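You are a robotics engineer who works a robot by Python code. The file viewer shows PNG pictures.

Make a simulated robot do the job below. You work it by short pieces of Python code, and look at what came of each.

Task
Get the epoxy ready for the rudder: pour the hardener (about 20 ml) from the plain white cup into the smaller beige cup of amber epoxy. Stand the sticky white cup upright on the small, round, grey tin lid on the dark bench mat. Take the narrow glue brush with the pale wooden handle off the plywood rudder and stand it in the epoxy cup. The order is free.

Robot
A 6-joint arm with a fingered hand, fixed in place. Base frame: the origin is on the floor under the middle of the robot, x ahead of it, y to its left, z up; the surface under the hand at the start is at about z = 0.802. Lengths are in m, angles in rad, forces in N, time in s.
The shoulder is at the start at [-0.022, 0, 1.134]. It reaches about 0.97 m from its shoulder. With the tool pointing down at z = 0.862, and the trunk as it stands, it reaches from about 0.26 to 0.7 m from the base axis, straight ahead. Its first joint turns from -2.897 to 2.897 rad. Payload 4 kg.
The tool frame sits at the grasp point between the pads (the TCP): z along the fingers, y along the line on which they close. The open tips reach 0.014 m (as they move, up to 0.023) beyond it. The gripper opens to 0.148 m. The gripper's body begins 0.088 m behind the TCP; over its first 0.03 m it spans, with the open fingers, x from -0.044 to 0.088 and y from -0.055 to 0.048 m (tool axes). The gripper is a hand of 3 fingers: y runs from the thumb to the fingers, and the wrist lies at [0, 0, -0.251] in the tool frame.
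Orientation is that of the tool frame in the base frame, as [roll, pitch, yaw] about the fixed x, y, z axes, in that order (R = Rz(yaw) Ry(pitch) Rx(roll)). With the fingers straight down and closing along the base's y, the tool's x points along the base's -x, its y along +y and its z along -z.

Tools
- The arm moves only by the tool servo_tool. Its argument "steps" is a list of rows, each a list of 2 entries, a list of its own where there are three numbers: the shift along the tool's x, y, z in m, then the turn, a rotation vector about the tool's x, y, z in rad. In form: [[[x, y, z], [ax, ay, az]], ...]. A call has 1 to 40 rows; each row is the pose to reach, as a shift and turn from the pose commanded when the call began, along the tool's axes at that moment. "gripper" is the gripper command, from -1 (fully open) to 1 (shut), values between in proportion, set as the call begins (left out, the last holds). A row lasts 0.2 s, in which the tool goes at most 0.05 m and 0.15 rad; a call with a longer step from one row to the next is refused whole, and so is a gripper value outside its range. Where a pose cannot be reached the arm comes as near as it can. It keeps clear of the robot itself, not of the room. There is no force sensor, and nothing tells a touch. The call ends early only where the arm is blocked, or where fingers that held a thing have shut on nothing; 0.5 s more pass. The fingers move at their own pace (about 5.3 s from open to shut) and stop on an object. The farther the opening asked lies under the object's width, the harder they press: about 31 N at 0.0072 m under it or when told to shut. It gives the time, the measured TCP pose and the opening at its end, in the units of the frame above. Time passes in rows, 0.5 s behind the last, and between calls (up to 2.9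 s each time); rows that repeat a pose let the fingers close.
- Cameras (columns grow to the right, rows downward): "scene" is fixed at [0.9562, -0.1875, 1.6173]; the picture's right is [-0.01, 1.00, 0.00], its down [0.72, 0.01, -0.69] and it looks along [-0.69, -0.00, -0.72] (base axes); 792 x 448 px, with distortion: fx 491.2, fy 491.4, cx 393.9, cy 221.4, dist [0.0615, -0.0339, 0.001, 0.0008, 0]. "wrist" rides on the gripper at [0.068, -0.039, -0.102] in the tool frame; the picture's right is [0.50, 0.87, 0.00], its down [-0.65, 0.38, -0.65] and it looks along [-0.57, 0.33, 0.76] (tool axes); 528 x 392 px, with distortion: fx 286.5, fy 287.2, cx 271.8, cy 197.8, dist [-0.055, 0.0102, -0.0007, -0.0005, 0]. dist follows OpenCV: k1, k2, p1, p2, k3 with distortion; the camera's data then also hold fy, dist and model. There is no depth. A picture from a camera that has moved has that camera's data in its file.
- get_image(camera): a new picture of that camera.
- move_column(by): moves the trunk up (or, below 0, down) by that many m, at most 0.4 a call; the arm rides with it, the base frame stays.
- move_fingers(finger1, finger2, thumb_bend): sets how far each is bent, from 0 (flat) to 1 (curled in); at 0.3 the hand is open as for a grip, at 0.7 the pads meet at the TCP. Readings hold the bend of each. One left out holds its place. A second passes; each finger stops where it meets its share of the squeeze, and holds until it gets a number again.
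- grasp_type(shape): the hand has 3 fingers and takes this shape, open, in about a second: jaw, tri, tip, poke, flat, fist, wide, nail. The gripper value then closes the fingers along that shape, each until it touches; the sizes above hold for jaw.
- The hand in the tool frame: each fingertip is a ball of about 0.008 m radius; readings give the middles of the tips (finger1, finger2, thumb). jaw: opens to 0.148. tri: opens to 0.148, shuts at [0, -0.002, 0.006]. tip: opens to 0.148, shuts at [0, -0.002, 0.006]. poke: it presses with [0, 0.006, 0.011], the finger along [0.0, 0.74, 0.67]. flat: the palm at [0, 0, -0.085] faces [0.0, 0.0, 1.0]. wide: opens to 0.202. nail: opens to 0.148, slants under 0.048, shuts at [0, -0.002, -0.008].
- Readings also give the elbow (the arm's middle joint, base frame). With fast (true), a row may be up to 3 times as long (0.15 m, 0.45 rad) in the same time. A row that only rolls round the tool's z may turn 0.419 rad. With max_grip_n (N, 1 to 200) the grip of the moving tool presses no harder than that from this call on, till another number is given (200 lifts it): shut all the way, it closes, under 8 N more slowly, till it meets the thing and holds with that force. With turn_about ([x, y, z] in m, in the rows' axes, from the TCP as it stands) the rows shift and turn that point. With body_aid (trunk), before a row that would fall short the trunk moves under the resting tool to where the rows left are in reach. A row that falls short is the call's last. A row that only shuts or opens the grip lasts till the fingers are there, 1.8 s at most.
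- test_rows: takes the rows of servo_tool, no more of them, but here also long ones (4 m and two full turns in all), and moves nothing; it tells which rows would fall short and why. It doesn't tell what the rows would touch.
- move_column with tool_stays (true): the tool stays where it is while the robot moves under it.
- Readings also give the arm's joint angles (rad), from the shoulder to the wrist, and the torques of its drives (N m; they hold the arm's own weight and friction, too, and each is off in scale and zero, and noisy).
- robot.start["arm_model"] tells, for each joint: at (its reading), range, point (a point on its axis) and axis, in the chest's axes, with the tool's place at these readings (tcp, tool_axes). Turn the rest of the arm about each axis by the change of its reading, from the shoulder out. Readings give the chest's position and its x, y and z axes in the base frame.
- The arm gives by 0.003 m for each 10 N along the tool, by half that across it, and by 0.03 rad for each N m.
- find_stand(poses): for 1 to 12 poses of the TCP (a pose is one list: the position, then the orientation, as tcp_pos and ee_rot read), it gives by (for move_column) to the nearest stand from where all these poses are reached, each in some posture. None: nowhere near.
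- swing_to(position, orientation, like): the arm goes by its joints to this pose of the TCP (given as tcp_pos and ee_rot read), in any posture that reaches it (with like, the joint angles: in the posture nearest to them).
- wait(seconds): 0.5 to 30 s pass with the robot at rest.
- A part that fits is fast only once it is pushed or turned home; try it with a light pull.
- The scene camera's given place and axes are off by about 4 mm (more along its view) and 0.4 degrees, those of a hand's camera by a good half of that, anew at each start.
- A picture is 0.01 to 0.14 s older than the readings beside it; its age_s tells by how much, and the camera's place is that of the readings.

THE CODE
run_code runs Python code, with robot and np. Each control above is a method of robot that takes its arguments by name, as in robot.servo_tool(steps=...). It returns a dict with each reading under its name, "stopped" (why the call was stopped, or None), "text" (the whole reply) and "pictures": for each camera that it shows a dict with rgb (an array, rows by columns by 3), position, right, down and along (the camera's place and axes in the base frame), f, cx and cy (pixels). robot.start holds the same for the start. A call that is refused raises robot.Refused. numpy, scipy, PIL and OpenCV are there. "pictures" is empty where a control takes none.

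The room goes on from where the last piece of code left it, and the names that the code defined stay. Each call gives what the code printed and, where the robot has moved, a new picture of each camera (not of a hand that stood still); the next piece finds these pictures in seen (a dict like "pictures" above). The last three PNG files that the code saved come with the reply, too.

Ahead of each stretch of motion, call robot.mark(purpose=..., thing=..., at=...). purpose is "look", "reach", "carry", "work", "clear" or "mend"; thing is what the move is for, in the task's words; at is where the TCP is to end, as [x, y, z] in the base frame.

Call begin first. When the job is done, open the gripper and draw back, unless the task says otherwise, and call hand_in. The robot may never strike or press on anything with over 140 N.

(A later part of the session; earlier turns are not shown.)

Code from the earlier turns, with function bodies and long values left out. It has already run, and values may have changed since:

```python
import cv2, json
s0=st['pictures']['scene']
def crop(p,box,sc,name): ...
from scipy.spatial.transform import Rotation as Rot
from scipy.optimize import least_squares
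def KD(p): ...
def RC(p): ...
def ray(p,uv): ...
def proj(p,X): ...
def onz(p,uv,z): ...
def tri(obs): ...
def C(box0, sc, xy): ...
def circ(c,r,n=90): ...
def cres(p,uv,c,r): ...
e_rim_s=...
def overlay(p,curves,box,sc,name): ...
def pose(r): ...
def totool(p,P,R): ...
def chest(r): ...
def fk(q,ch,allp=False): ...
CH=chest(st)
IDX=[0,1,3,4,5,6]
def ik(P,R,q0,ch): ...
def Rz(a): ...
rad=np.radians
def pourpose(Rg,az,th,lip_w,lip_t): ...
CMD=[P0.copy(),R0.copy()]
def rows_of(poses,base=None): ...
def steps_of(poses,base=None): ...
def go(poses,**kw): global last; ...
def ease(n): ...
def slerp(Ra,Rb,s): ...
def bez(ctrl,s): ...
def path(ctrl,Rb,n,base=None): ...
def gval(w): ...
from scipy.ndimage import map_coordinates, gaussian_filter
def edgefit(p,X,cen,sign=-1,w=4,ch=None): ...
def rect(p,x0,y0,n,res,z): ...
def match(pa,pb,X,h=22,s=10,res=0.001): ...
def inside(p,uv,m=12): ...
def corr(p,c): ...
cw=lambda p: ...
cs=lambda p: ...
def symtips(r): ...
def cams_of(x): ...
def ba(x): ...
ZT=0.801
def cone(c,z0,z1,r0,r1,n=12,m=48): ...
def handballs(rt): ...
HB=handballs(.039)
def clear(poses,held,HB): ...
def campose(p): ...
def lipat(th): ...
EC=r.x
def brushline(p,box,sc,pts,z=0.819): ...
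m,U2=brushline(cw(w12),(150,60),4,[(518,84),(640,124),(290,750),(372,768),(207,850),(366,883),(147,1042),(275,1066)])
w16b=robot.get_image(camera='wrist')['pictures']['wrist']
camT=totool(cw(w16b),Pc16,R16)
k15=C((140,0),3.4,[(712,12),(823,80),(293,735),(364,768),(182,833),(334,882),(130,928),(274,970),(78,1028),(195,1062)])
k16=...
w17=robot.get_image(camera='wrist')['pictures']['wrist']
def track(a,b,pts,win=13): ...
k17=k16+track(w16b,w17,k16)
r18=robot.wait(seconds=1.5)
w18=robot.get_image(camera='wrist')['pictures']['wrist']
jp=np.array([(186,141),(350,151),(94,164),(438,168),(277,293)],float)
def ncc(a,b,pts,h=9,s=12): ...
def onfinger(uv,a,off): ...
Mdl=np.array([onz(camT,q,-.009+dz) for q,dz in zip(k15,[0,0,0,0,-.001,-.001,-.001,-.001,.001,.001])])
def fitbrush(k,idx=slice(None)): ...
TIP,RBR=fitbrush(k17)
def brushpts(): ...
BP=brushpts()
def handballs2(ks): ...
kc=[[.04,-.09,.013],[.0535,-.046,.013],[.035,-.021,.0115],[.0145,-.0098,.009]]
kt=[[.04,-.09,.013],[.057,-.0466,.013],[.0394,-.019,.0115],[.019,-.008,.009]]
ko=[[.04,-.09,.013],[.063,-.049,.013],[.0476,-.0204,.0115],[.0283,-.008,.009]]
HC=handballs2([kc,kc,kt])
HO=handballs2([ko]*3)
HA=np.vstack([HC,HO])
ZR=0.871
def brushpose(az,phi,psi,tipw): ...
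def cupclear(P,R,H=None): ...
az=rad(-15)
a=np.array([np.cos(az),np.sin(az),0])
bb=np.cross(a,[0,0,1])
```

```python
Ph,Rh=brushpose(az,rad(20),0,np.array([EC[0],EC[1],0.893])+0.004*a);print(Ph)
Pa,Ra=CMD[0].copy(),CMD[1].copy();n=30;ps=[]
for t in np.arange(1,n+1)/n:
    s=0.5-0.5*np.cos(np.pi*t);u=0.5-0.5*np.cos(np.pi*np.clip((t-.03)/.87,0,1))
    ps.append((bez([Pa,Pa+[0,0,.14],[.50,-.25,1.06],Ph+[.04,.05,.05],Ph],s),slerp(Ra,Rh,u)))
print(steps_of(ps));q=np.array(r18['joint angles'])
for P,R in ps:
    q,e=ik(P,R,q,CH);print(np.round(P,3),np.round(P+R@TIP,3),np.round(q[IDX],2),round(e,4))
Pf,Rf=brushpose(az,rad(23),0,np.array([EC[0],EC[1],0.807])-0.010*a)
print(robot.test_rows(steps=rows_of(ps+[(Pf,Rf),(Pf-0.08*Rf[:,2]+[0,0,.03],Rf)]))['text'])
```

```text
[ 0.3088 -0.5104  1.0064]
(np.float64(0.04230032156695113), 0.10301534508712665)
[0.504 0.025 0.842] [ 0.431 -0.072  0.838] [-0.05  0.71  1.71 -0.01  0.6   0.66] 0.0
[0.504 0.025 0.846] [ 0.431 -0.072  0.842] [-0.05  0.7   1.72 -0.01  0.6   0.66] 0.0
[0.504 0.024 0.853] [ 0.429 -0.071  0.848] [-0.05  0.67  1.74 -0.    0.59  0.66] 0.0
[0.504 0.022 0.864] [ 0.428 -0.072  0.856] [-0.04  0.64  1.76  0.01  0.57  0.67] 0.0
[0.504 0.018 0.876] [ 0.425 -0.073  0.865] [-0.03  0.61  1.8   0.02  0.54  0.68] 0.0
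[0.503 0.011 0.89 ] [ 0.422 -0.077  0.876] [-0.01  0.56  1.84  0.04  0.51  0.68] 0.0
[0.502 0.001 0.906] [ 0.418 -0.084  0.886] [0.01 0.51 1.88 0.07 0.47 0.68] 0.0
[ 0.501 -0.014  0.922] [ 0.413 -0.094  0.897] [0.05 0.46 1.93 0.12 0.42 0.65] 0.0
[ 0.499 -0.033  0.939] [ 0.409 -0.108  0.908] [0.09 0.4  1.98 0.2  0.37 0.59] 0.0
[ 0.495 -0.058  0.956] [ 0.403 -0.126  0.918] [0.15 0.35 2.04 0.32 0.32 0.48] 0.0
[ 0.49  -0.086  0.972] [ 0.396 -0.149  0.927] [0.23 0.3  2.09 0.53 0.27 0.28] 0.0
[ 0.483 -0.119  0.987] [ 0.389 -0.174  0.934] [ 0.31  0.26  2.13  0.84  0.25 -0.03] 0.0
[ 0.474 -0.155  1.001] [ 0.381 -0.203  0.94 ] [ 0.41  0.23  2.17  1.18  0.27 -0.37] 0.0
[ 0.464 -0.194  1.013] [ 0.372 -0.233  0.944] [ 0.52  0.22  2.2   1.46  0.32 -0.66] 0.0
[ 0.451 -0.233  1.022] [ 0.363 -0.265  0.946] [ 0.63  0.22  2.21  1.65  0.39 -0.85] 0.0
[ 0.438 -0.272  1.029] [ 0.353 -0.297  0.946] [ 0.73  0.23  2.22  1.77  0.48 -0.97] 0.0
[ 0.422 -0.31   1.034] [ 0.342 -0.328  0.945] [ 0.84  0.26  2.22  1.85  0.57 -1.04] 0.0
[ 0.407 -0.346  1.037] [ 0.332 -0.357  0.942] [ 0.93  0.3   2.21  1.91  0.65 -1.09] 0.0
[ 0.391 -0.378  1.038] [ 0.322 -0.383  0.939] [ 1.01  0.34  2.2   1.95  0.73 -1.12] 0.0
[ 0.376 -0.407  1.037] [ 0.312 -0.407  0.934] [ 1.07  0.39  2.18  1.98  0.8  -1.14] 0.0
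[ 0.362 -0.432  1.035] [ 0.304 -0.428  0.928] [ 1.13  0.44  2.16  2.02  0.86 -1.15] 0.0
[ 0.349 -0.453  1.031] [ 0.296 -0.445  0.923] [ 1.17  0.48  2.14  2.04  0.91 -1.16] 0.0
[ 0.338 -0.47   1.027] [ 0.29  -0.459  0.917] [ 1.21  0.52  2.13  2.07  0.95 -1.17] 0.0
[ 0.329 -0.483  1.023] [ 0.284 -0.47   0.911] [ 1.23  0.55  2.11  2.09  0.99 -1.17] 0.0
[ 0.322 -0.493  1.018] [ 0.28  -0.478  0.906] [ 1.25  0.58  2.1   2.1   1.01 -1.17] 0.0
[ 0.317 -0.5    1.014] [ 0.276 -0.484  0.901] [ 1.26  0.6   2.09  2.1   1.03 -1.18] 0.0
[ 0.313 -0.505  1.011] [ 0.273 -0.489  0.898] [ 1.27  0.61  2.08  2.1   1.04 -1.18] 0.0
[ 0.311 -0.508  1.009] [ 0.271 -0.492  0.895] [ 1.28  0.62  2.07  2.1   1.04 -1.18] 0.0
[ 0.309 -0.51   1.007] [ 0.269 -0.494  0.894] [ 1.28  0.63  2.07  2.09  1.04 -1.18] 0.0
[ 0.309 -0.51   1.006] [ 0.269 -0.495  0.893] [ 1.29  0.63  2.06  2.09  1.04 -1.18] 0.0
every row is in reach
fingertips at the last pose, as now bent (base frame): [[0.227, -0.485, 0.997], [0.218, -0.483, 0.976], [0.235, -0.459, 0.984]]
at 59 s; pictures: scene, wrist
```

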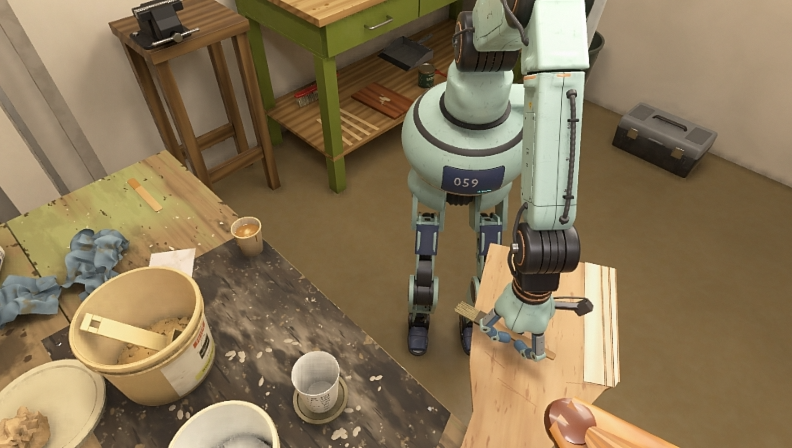

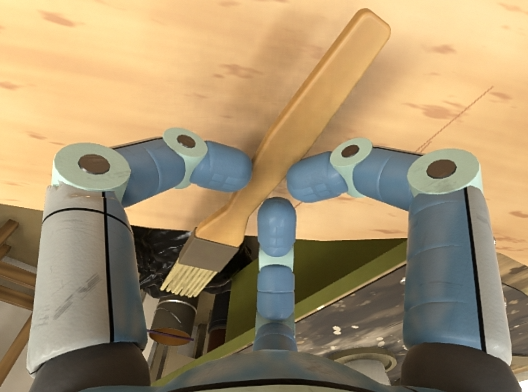

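```python
dpsi=az-np.arctan2(U2[1],U2[0]);n=32;ps=[]
for t in np.arange(1,n+1)/n:
    s=0.5-0.5*np.cos(np.pi*t);u=0.5-0.5*np.cos(np.pi*np.clip((t-.03)/.80,0,1));v=0.5-0.5*np.cos(np.pi*np.clip((t-.12)/.85,0,1))
    ps.append((bez([Pa,Pa+[0,0,.14],[.50,-.25,1.06],Ph+[.04,.05,.05],Ph],s),Rz(dpsi*v)@slerp(Ra,Rz(-dpsi)@Rh,u)))
q=np.array(r18['joint angles']);Q=[]
for P,R in ps: q,e=ik(P,R,q,CH);Q.append(q)
Q=np.array(Q);print(steps_of(ps),Q[:,5].min(),np.abs(np.diff(Q,axis=0)).max(0));tz=np.array([(P+R@TIP)[2] for P,R in ps]);print(tz)
tr=robot.test_rows(steps=rows_of(ps))['text'];print(tr)
assert Q[:,5].min()>.35 and tz.min()>.835 and tr.startswith('every row')
robot.mark(purpose='carry',thing='glue brush to the epoxy cup',at=list(map(float,Pf)))
r19=go(ps)
```

```text
(np.float64(0.0396748428881454), 0.10269408950012644) 0.5286758874543475 [0.1011 0.0428 0.     0.0369 0.1457 0.0564 0.1441]
[0.8381 0.8415 0.8464 0.8526 0.8599 0.8681 0.8769 0.8859 0.895  0.9037 0.9118 0.9192 0.9255 0.9306 0.9344 0.9369 0.938  0.9379 0.9365 0.934  0.9306 0.9265
 0.922  0.9172 0.9124 0.9079 0.9038 0.9002 0.8972 0.8949 0.8935 0.893 ]
every row is in reach
fingertips at the last pose, as now bent (base frame): [[0.3, -0.516, 1.021], [0.292, -0.514, 0.999], [0.309, -0.49, 1.008]]
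time_s: 65.3
tcp_pos: [0.3078, -0.5116, 1.006]
ee_rot: [3.0, -1.177, -0.259]
width: 0.0187
shape: nail
bend: [0.72, 0.72, 0.57]
fingertips: [[0.0108, 0.0091, -0.0099], [-0.0117, 0.0089, -0.0097], [-0.0003, -0.0192, -0.0081]]
joint angles: [1.29, 0.637, 0.0, 2.065, 2.093, 1.045, -1.185]
joint torques: [1.64, -19.95, -0.78, -3.19, 0.53, 1.14, 0.01]
elbow: [0.0799, -0.2417, 1.4012]
joints allow a turn about the tool's z of: [4.189, -1.745]
trunk travel left (down, up): [-0.282, 0.034]
chest position: [-0.0529, -0.0006, 1.1364]
chest axes: [[0.9923, 0.0, -0.1238], [0.0, 1.0, 0.0001], [0.1238, -0.0001, 0.9923]]
stopped None err [-0.001  -0.0012 -0.0004] [-0.002   0.0019 -0.0004]
at 65 s; pictures: scene, wrist
```

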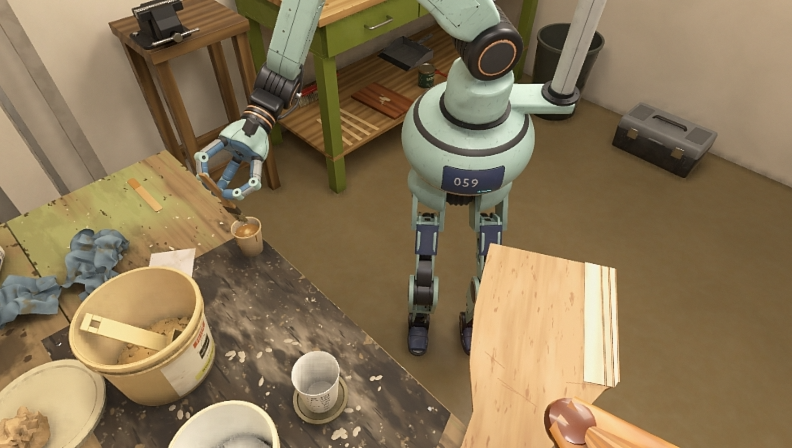

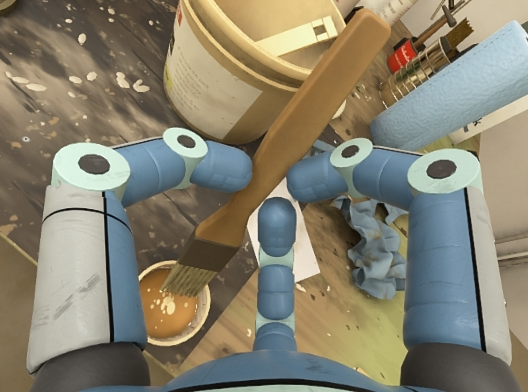

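```python
s19=seen['scene'];w19=seen['wrist'];P19,R19=pose(r19);Pc19=campose(w19);print(Pc19-CMD[0])
bw_=Pc19+(TIP+BP@RBR.T)@R19.T
cv=[circ(EC[:3],EC[3]),bw_,[Pc19+R19@TIP,[*(Pc19+R19@TIP)[:2],ZR]]]
overlay(cw(w19),cv,(120,220,270,360),7,'a.png');overlay(cs(s19),cv,(185,160,285,270),9,'b.png')
```

```text
[-0.0007 -0.0007 -0.0027]
at 65 s; pictures: a.png, b.png
```

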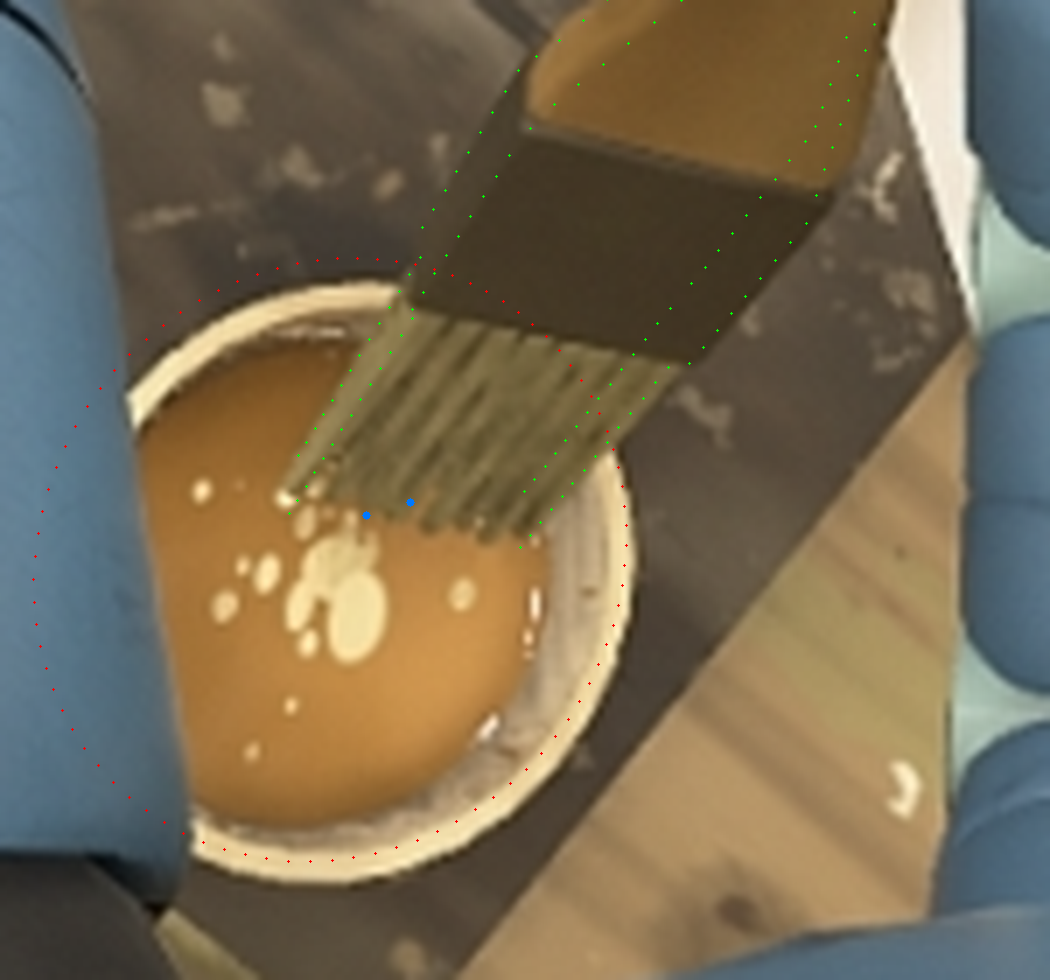

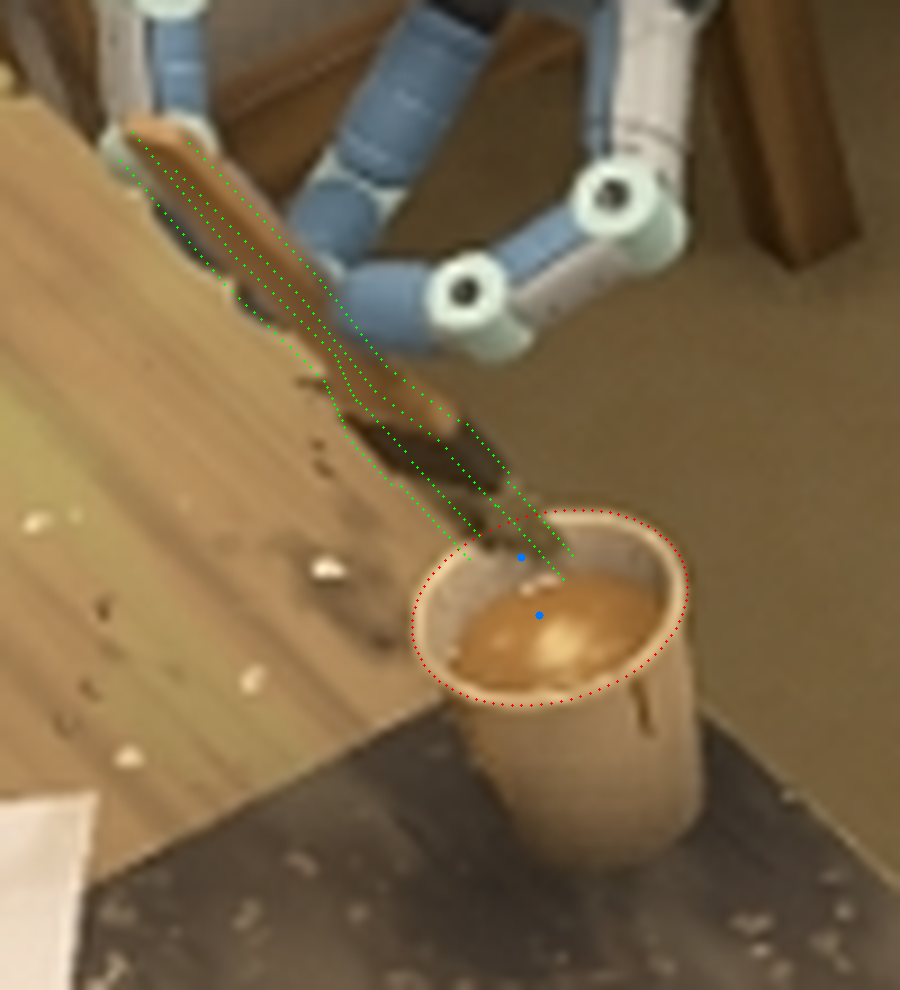

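```python
e_rim_w19=C((120,220),7,[(130,395),(180,340),(260,295),(340,281),(395,286),(620,455),(637,550),(615,660),(560,760),(480,838),(400,875),(320,885),(250,875),(198,855)])
def f(x): return np.r_[cres(cs(s0),e_rim_s,x[:3],x[3]),0.5*cres(cw(w19),e_rim_w19,x[:3],x[3])]
r=least_squares(f,EC[:4]);print('epoxy',r.x,np.abs(r.fun).max(),EC);E19=r.x
tps=[]
for a_,b_ in(((405,515),(528,547)),((413,303),(507,472)),((700,366),(412,478)),((524,130),(465,418))):
    X,e=tri([(cw(w19),C((120,220),7,a_)),(cs(s19),C((185,160),9,b_))]);print(X,R19.T@(X-Pc19),e);tps.append(X)
print('cmd tip',CMD[0]+CMD[1]@TIP,'model tip',Pc19+R19@TIP)
```

```text
epoxy [ 0.2626 -0.495   0.8683  0.0309] 0.4189016215439748 [ 0.2651 -0.4935  0.8712  0.0306  0.0208]
[ 0.2667 -0.4941  0.8922] [-0.12   -0.0061  0.0009] [array([-0.5,  0.1]), array([-0.2, -0. ])]
[ 0.282  -0.4863  0.9317] [-0.0786 -0.0169 -0.004 ] [array([ 0.1, -0. ]), array([0., 0.])]
[ 0.2753 -0.512   0.9236] [-0.086  0.009  0.003] [array([-2.8,  0.5]), array([-1. , -0.2])]
[ 0.2906 -0.4882  0.9568] [-0.0521 -0.0171 -0.0055] [array([-0.9,  0.2]), array([-0.3, -0. ])]
cmd tip [ 0.2689 -0.4946  0.893 ] model tip [ 0.268  -0.4955  0.8904]
at 65 s; pictures: none, as the robot has not moved
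```

```python
off=np.array([0,-0.0018,0]);ps=[];cl=[]
for s in ease(13):
    tw=np.array([EC[0],EC[1],0.893+(0.8075-0.893)*s])+(0.004-0.014*s*(.6+.4*s))*a
    P,R=brushpose(az,rad(20+3*s),0,tw);cl.append(cupclear(P,R));ps.append((P+off*min(1,3*s),R))
print(np.array(cl).T)
robot.mark(purpose='carry',thing='glue brush into the epoxy cup',at=list(map(float,ps[-1][0])))
r20=go(ps)
w20=robot.get_image(camera='wrist')['pictures']['wrist'];s20=robot.get_image(camera='scene')['pictures']['scene']
crop(w20,(110,130,340,350),4.5,'a.png');overlay(cs(s20),[circ(EC[:3],EC[3])],(195,170,295,275),9,'b.png')
```

```text
[[0.0239 0.0213 0.0178 0.0154 0.0145 0.013  0.0112 0.0083 0.0065 0.005  0.0039 0.004  0.0037]
 [0.0912 0.0876 0.0819 0.0744 0.0655 0.0557 0.0456 0.0358 0.0268 0.0192 0.0134 0.0097 0.0085]]
time_s: 68.4
tcp_pos: [0.301, -0.511, 0.918]
ee_rot: [2.998, -1.124, -0.26]
width: 0.0187
shape: nail
bend: [0.72, 0.72, 0.57]
fingertips: [[0.0108, 0.0091, -0.0099], [-0.0117, 0.0089, -0.0097], [-0.0003, -0.0192, -0.0081]]
joint angles: [1.272, 0.826, 0.0, 2.023, 2.166, 1.065, -1.33]
joint torques: [3.08, -22.53, -1.23, -2.58, 0.1, 1.01, 0.12]
elbow: [0.0908, -0.289, 1.3485]
joints allow a turn about the tool's z of: [4.189, -1.571]
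trunk travel left (down, up): [-0.282, 0.034]
chest position: [-0.0529, -0.0005, 1.1364]
chest axes: [[0.9923, 0.0, -0.1238], [0.0, 1.0, 0.0], [0.1238, 0.0, 0.9923]]
stopped None err [ 0.     -0.0009 -0.0005] [-0.0028  0.0028 -0.0031]
at 69 s; pictures: scene, wrist, a.png, b.png
```

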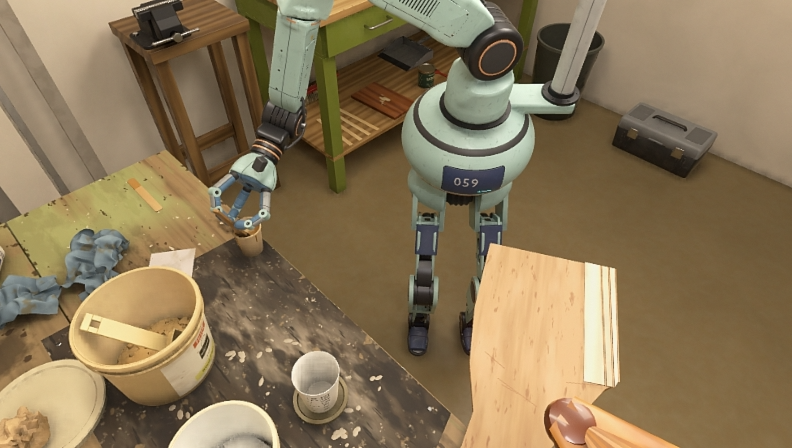

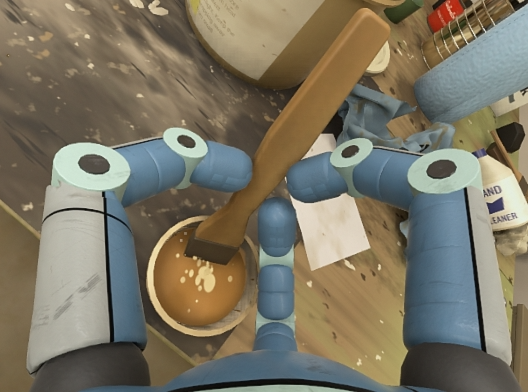

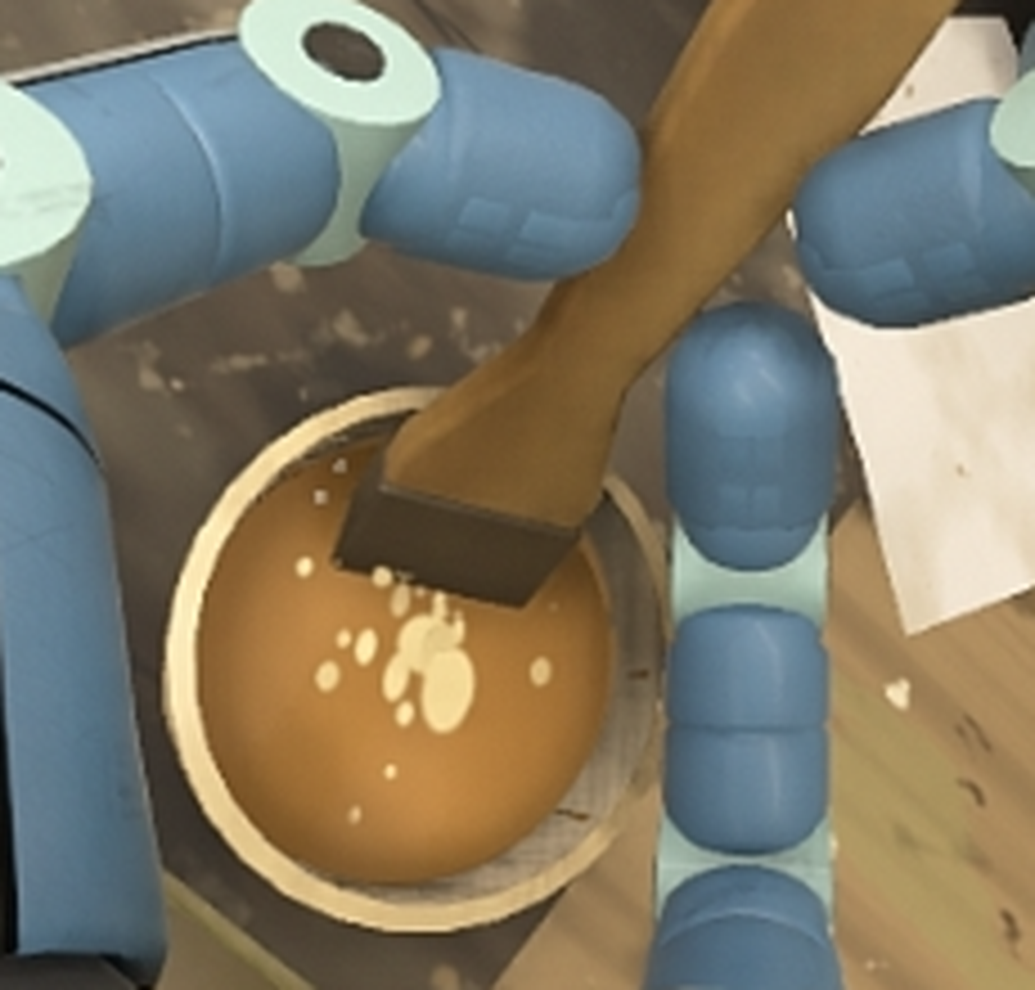

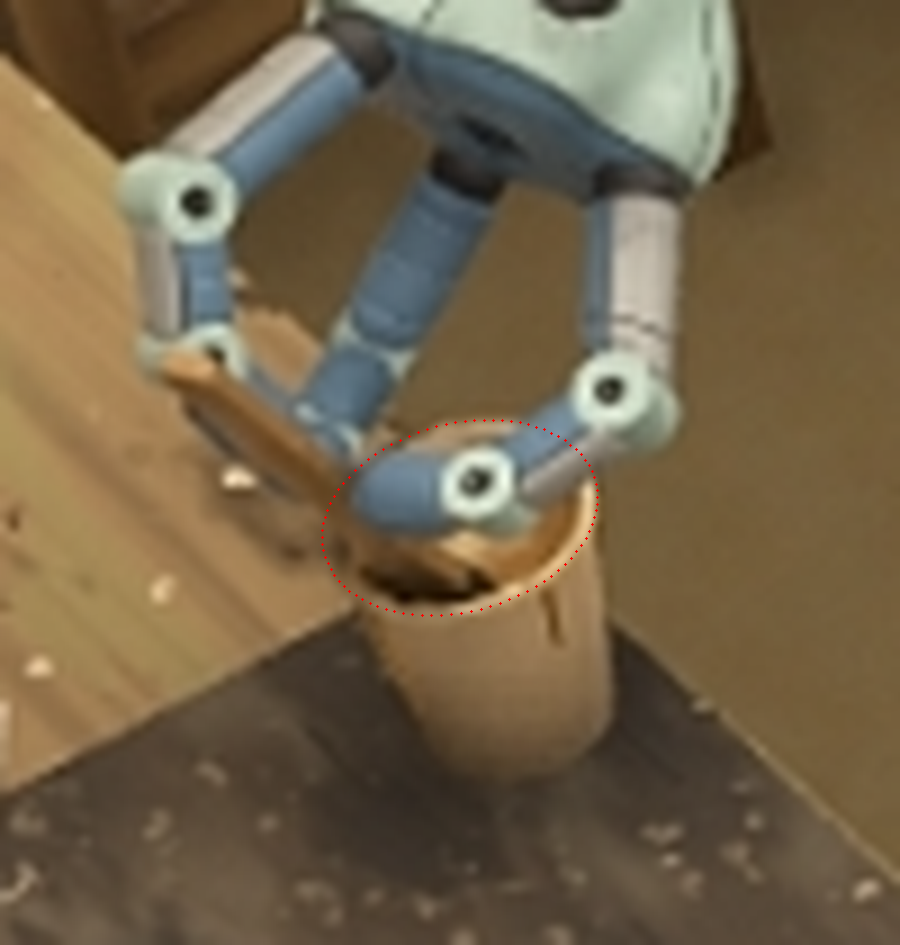

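```python
Pr=CMD[0]-0.09*CMD[1][:,2]+np.array([0,0,0.05])
robot.mark(purpose='clear',thing='glue brush in the epoxy cup',at=list(map(float,Pr)))
r21=go([(CMD[0].copy(),CMD[1].copy())],gripper=gval(0.038))
```

```text
time_s: 69.9
tcp_pos: [0.3008, -0.5109, 0.9183]
ee_rot: [3.0, -1.123, -0.262]
width: 0.0378
shape: nail
bend: [0.64, 0.64, 0.53]
fingertips: [[0.0239, 0.0134, -0.0078], [-0.0238, 0.014, -0.008], [0.0001, -0.0267, -0.0078]]
joint angles: [1.274, 0.824, 0.0, 2.023, 2.164, 1.065, -1.328]
joint torques: [2.41, -21.41, -1.1, -2.71, 0.25, 1.12, 0.04]
elbow: [0.0929, -0.2859, 1.3458]
joints allow a turn about the tool's z of: [4.189, -1.571]
trunk travel left (down, up): [-0.282, 0.034]
chest position: [-0.0529, -0.0005, 1.1364]
chest axes: [[0.9923, 0.0, -0.1238], [0.0, 1.0, 0.0], [0.1238, 0.0, 0.9923]]
stopped None err [-0.0002 -0.0008 -0.0002] [-0.0017  0.0035 -0.0033]
at 70 s; pictures: scene, wrist
```

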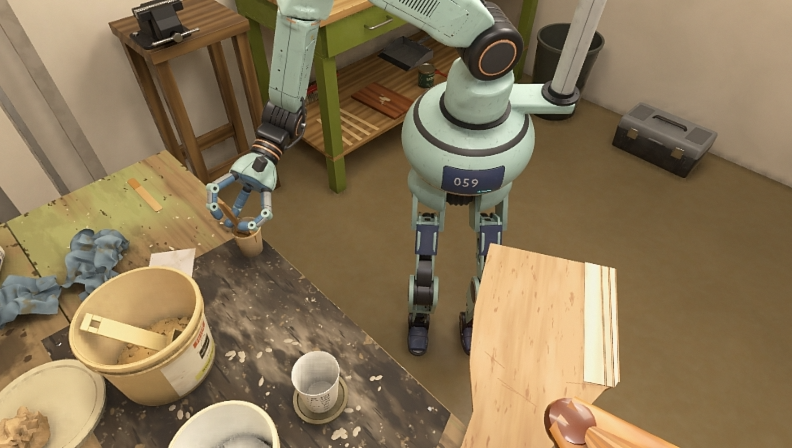

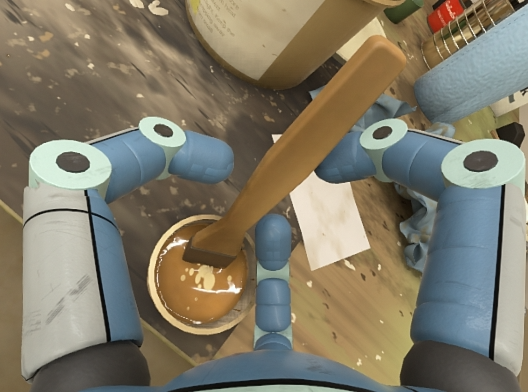

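```python
crop(seen['wrist'],(120,20,440,350),3.2,'c.png')
w21=robot.get_image(camera='wrist')['pictures']['wrist'];s21=robot.get_image(camera='scene')['pictures']['scene']
crop(w21,(120,20,440,350),3.2,'a.png');overlay(cs(s21),[circ(EC[:3],EC[3])],(195,170,295,275),9,'b.png')
```

```text
at 73 s; pictures: c.png, a.png, b.png
```

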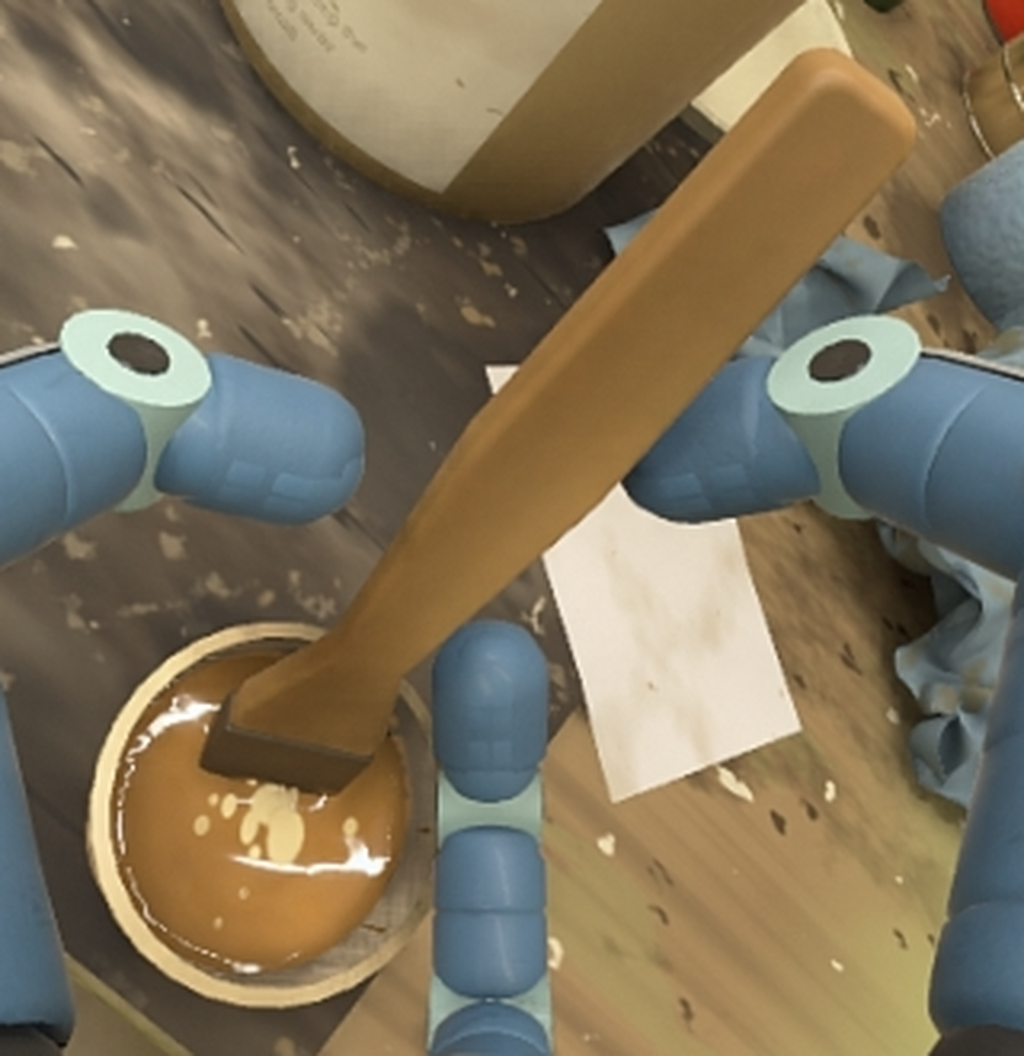

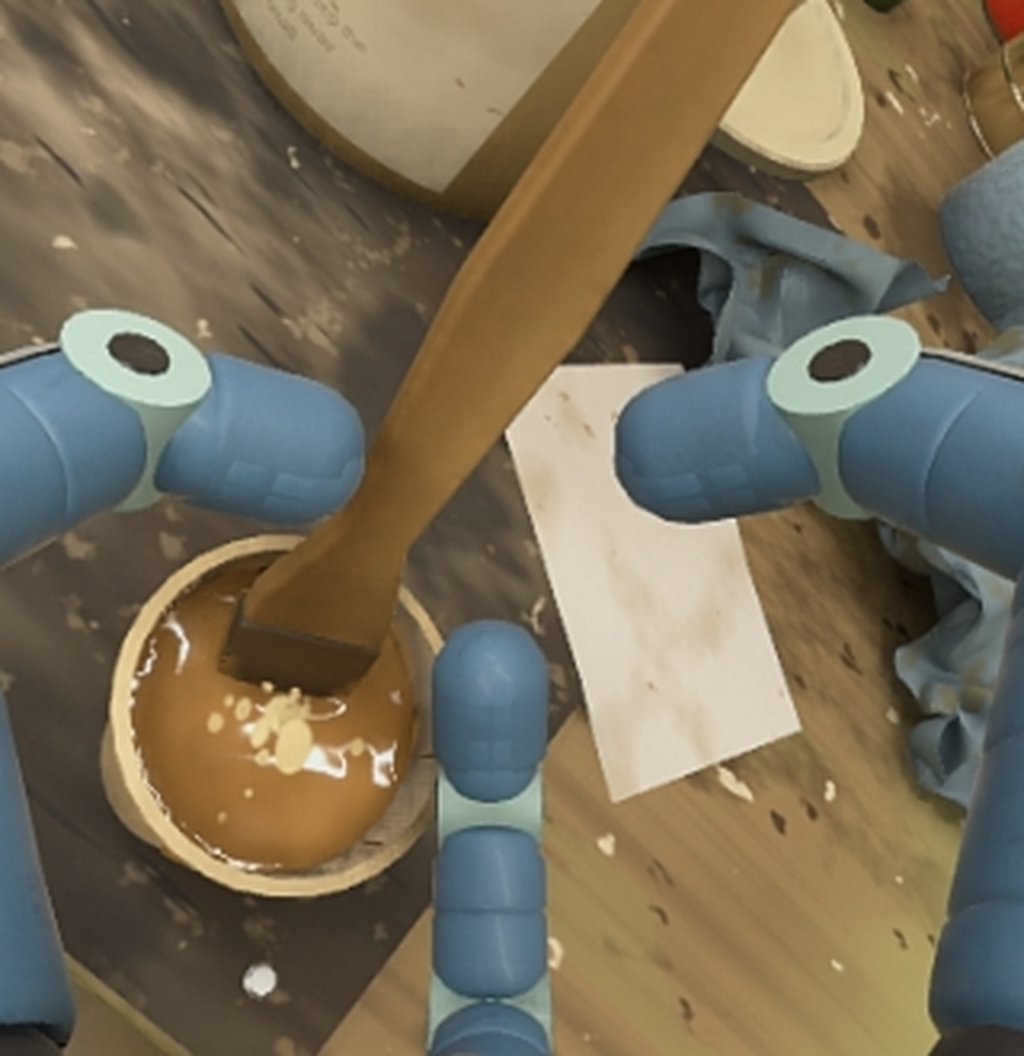

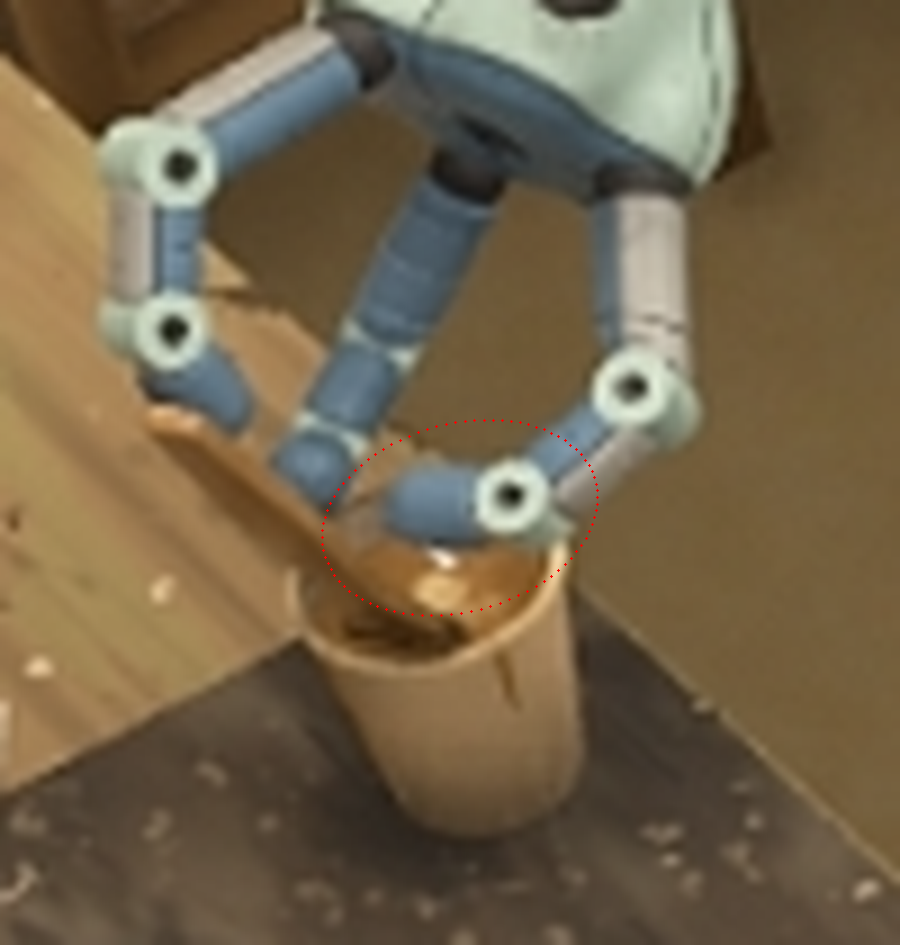

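```python
wa=robot.get_image(camera='wrist')['pictures']['wrist'];sa=robot.get_image(camera='scene')['pictures']['scene'];wb=robot.get_image(camera='wrist')['pictures']['wrist']
crop(wa,(120,0,440,350),3,'a.png');overlay(cs(sa),[circ(EC[:3],EC[3])],(185,170,295,290),8,'b.png');crop(wb,(120,0,440,350),3,'c.png')
```

```text
at 76 s; pictures: a.png, b.png, c.png
```

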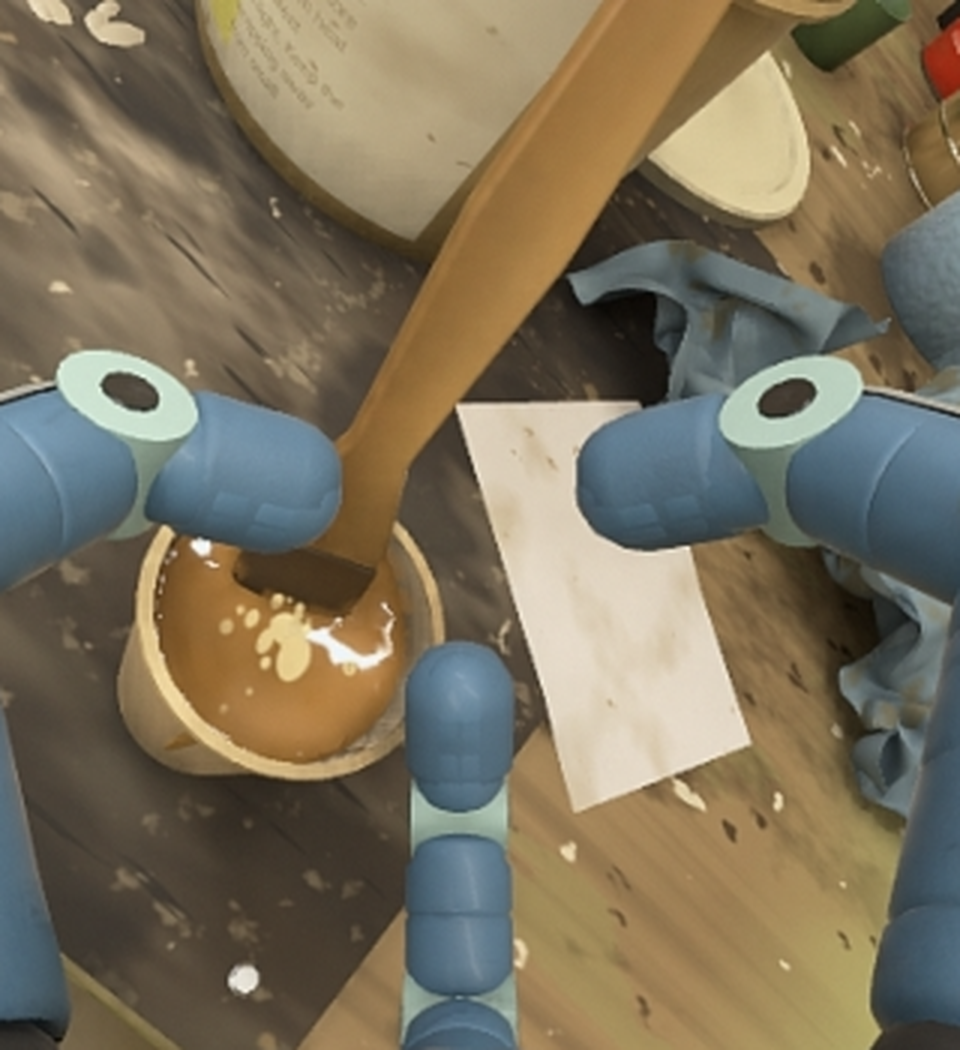

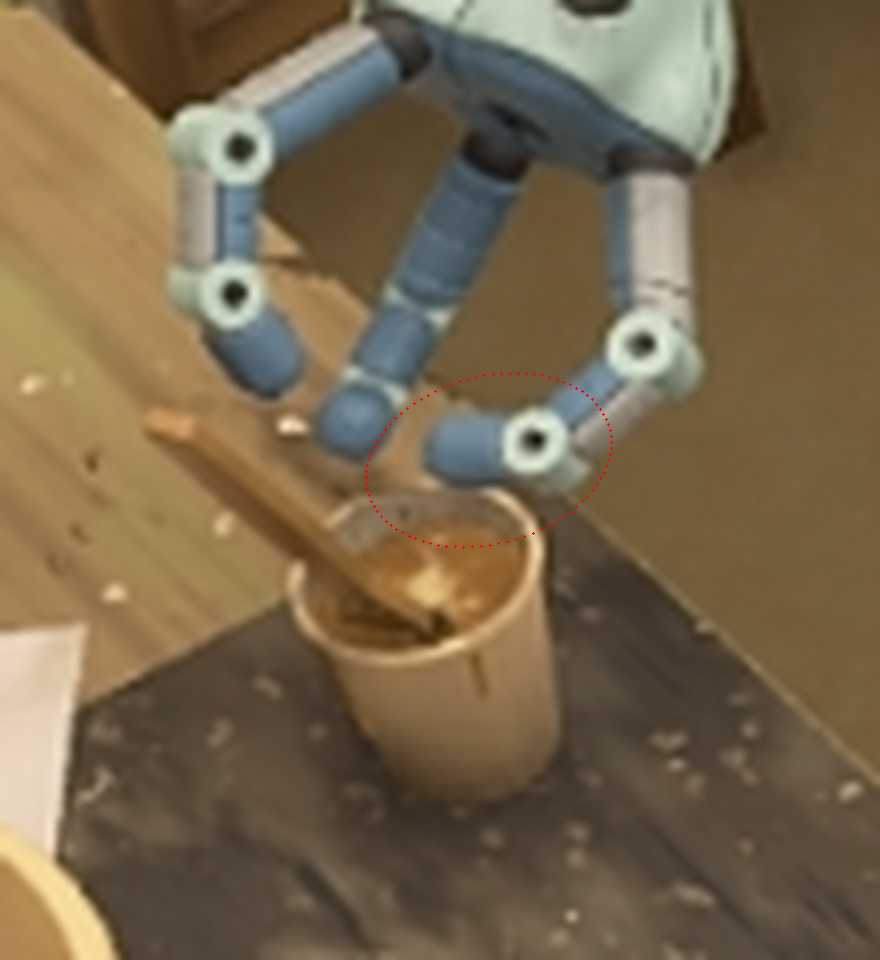

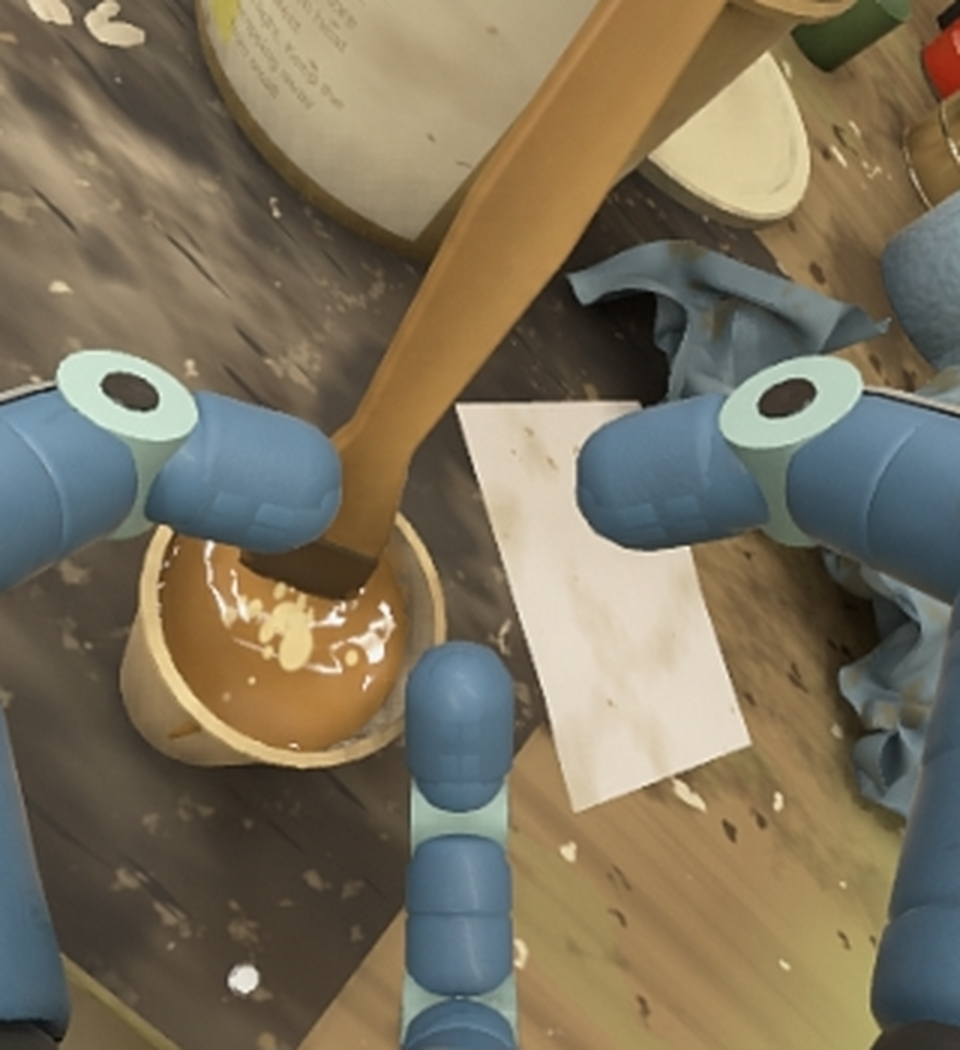

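```python
def cupfrom(p,uv,z=.8695): 
    return least_squares(lambda x:cres(p,uv,[x[0],x[1],z],.0308),EC[:2]).x
ca_s=cupfrom(cs(sa),C((185,170),8,[(288,590),(300,628),(340,655),(390,663),(450,650),(510,607),(546,550),(530,508),(490,488)]))
ca_w=cupfrom(cw(wa),C((120,0),3,[(138,600),(148,665),(188,732),(250,771),(310,781),(370,769),(444,620),(431,565),(400,523),(154,535)]))
bm=np.array([[.068,.0123,-.004],[.096,.0057,-.003],[.096,-.0057,-.003],[.143,.0085,-.003],[.143,-.0085,-.003]]);bu=C((120,0),3,[(375,570),(408,468),(356,432),(562,272),(474,210)])
sm=np.array([[.190,0,0],[.068,-.0123,-.002]]);su=C((185,170),8,[(172,422),(452,622)])
def Rbrush(az_,phi,psi=0):
    a_=np.array([np.cos(az_),np.sin(az_),0]);up=np.array([0,0,1.]);ex=np.sin(phi)*a_+np.cos(phi)*up;ez=np.cos(phi)*a_-np.sin(phi)*up
    return np.c_[ex,np.cross(ez,ex),ez]@Rot.from_euler('x',psi).as_matrix()
pw,psn=cw(wa),cs(sa)
def f(x):
    R=Rbrush(*x[3:]);return np.r_[(proj(pw,x[:3]+bm@R.T)-bu).ravel()/2.5,(proj(psn,x[:3]+sm@R.T)-su).ravel()/.8,(x[2]-.803)/.004,x[5]/.15]
fb=least_squares(f,[ca_s[0]-.012,ca_s[1],.803,az,rad(24),0],x_scale=[.01,.01,.01,.1,.1,.1]);xb=fb.x
print('cup',ca_s,ca_w,'brush',xb[:3],np.degrees(xb[3:]),np.abs(fb.fun).max())
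ok=abs(xb[3]-az)<rad(25) and rad(17)<xb[4]<rad(33) and np.abs(fb.fun).max()<5
if not ok: xb=np.array([*(ca_s-.011*a[:2]),.802,az,rad(25),0])
Rg=Rbrush(xb[3],xb[4]);Pg0=xb[:3]+Rg@np.array([.135,0.0055,0.0085])
gray=lambda p:gaussian_filter(p['rgb'].astype(np.float32),(.6,.6,0))
TPL=gray(sa)[251:274,224:259]
def cupshift(p):
    Mx=cv2.matchTemplate(gray(p)[225:320,190:285],TPL,cv2.TM_CCOEFF_NORMED);i,j=np.unravel_index(Mx[1:-1,1:-1].argmax(),(Mx.shape[0]-2,Mx.shape[1]-2));i+=1;j+=1
    du=190+j-224+.5*(Mx[i,j-1]-Mx[i,j+1])/(Mx[i,j-1]-2*Mx[i,j]+Mx[i,j+1]);dv=225+i-251+.5*(Mx[i-1,j]-Mx[i+1,j])/(Mx[i-1,j]-2*Mx[i,j]+Mx[i+1,j])
    return onz(psn,np.array([241+du,261+dv]),.835)-onz(psn,np.array([241.,261.]),.835),Mx[i,j]
d21,_=cupshift(s21);v=-d21/3.12;print('v',v)
sb=robot.get_image(camera='scene')['pictures']['scene'];d,sc=cupshift(sb);print('shift',d,sc)
assert sc>.75 and np.linalg.norm(d)<.04
moving=np.linalg.norm(d)>0.8*np.linalg.norm(d21);v=d/3.1 if moving else v*0
Pg=Pg0+d+v*2.4
robot.mark(purpose='mend',thing='glue brush in the epoxy cup',at=list(map(float,Pg)))
r22=go(path([CMD[0]+[0,0,.012]+.3*(Pg-CMD[0]),Pg-.025*Rg[:,2],Pg],Rg,7),gripper=gval(0.046))
sc_=robot.get_image(camera='scene')['pictures']['scene'];d2,sc=cupshift(sc_);print('shift',d2,sc)
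if sc<.7 or np.linalg.norm(d2-d)>.025: d2=d+v*2.0
Pg=Pg0+d2+(d2-d)/2.0*1.15
r23=go(path([Pg],Rg,3)+[(Pg,Rg)]*3,gripper=1.0,max_grip_n=12)
w23=robot.get_image(camera='wrist')['pictures']['wrist'];crop(w23,(120,0,440,350),3,'a.png')
if r23['width']>0.012 and r23['stopped'] is None:
    r24=go(path([Pg+0.010*Rg[:,0]-0.002*Rg[:,2]],Rg,3))
s24=robot.get_image(camera='scene')['pictures']['scene'];print(cupshift(s24));overlay(cs(s24),[circ(EC[:3],EC[3])],(175,190,295,310),8,'b.png')
```

```text
cup [ 0.3013 -0.5047] [ 0.2976 -0.5043] brush [ 0.2925 -0.5017  0.8015] [-16.9904  20.228    2.0362] 2.025448008603412
v [ 0.0061 -0.002  -0.    ]
shift [ 0.0237 -0.0081  0.    ] 0.94773775
time_s: 81.4
tcp_pos: [0.3832, -0.5387, 0.9245]
ee_rot: [-3.14, -1.218, -0.297]
width: 0.0474
shape: nail
bend: [0.62, 0.61, 0.5]
fingertips: [[0.0272, 0.0151, -0.0078], [-0.0271, 0.0163, -0.008], [0.0, -0.0305, -0.0081]]
joint angles: [1.178, 0.927, 0.0, 1.759, 2.1, 1.072, -1.131]
joint torques: [2.07, -23.87, -0.9, -3.5, 0.58, 1.04, 0.05]
elbow: [0.1247, -0.3014, 1.3127]
joints allow a turn about the tool's z of: [4.014, -1.745]
trunk travel left (down, up): [-0.282, 0.034]
chest position: [-0.0529, -0.0005, 1.1364]
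chest axes: [[0.9923, 0.0, -0.1237], [0.0, 1.0, 0.0], [0.1237, 0.0, 0.9923]]
stopped None err [-0.002  -0.0015 -0.0008] [ 0.0005 -0.0004  0.001 ]
shift [ 0.0349 -0.013   0.    ] 0.93713814
time_s: 84.3
tcp_pos: [0.3839, -0.5392, 0.9253]
ee_rot: [-3.141, -1.213, -0.296]
width: 0.0148
shape: nail
bend: [0.75, 0.75, 0.56]
fingertips: [[0.0065, 0.0063, -0.011], [-0.0071, 0.0061, -0.0126], [-0.0004, -0.0203, -0.0078]]
joint angles: [1.18, 0.927, 0.0, 1.756, 2.096, 1.072, -1.127]
joint torques: [2.86, -23.66, -1.11, -3.47, 0.38, 0.94, 0.02]
elbow: [0.1239, -0.297, 1.311]
joints allow a turn about the tool's z of: [4.014, -1.745]
trunk travel left (down, up): [-0.282, 0.034]
chest position: [-0.0529, -0.0005, 1.1364]
chest axes: [[0.9923, 0.0, -0.1238], [0.0, 1.0, 0.0], [0.1238, 0.0, 0.9923]]
stopped None err [-0.0006 -0.0005  0.    ] [0.0016 0.0045 0.0011]
time_s: 85.2
tcp_pos: [0.386, -0.5387, 0.9355]
ee_rot: [3.14, -1.213, -0.294]
width: 0.0147
shape: nail
bend: [0.75, 0.75, 0.56]
fingertips: [[0.0065, 0.0063, -0.011], [-0.0071, 0.0061, -0.0126], [-0.0004, -0.0203, -0.0078]]
joint angles: [1.178, 0.904, 0.0, 1.761, 2.091, 1.061, -1.112]
joint torques: [2.45, -24.06, -1.31, -4.0, 0.37, 1.13, 0.08]
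elbow: [0.127, -0.2927, 1.3202]
joints allow a turn about the tool's z of: [4.014, -1.745]
trunk travel left (down, up): [-0.282, 0.034]
chest position: [-0.0529, -0.0004, 1.1364]
chest axes: [[0.9923, 0.0, -0.1238], [0.0, 1.0, -0.0001], [0.1238, 0.0001, 0.9923]]
stopped None err [-0.      0.0004  0.0002] [0.0009 0.0047 0.001 ]
(array([ 0.0379, -0.0143,  0.    ]), np.float32(0.9413801))
at 85 s; pictures: scene, wrist, a.png, b.png
```

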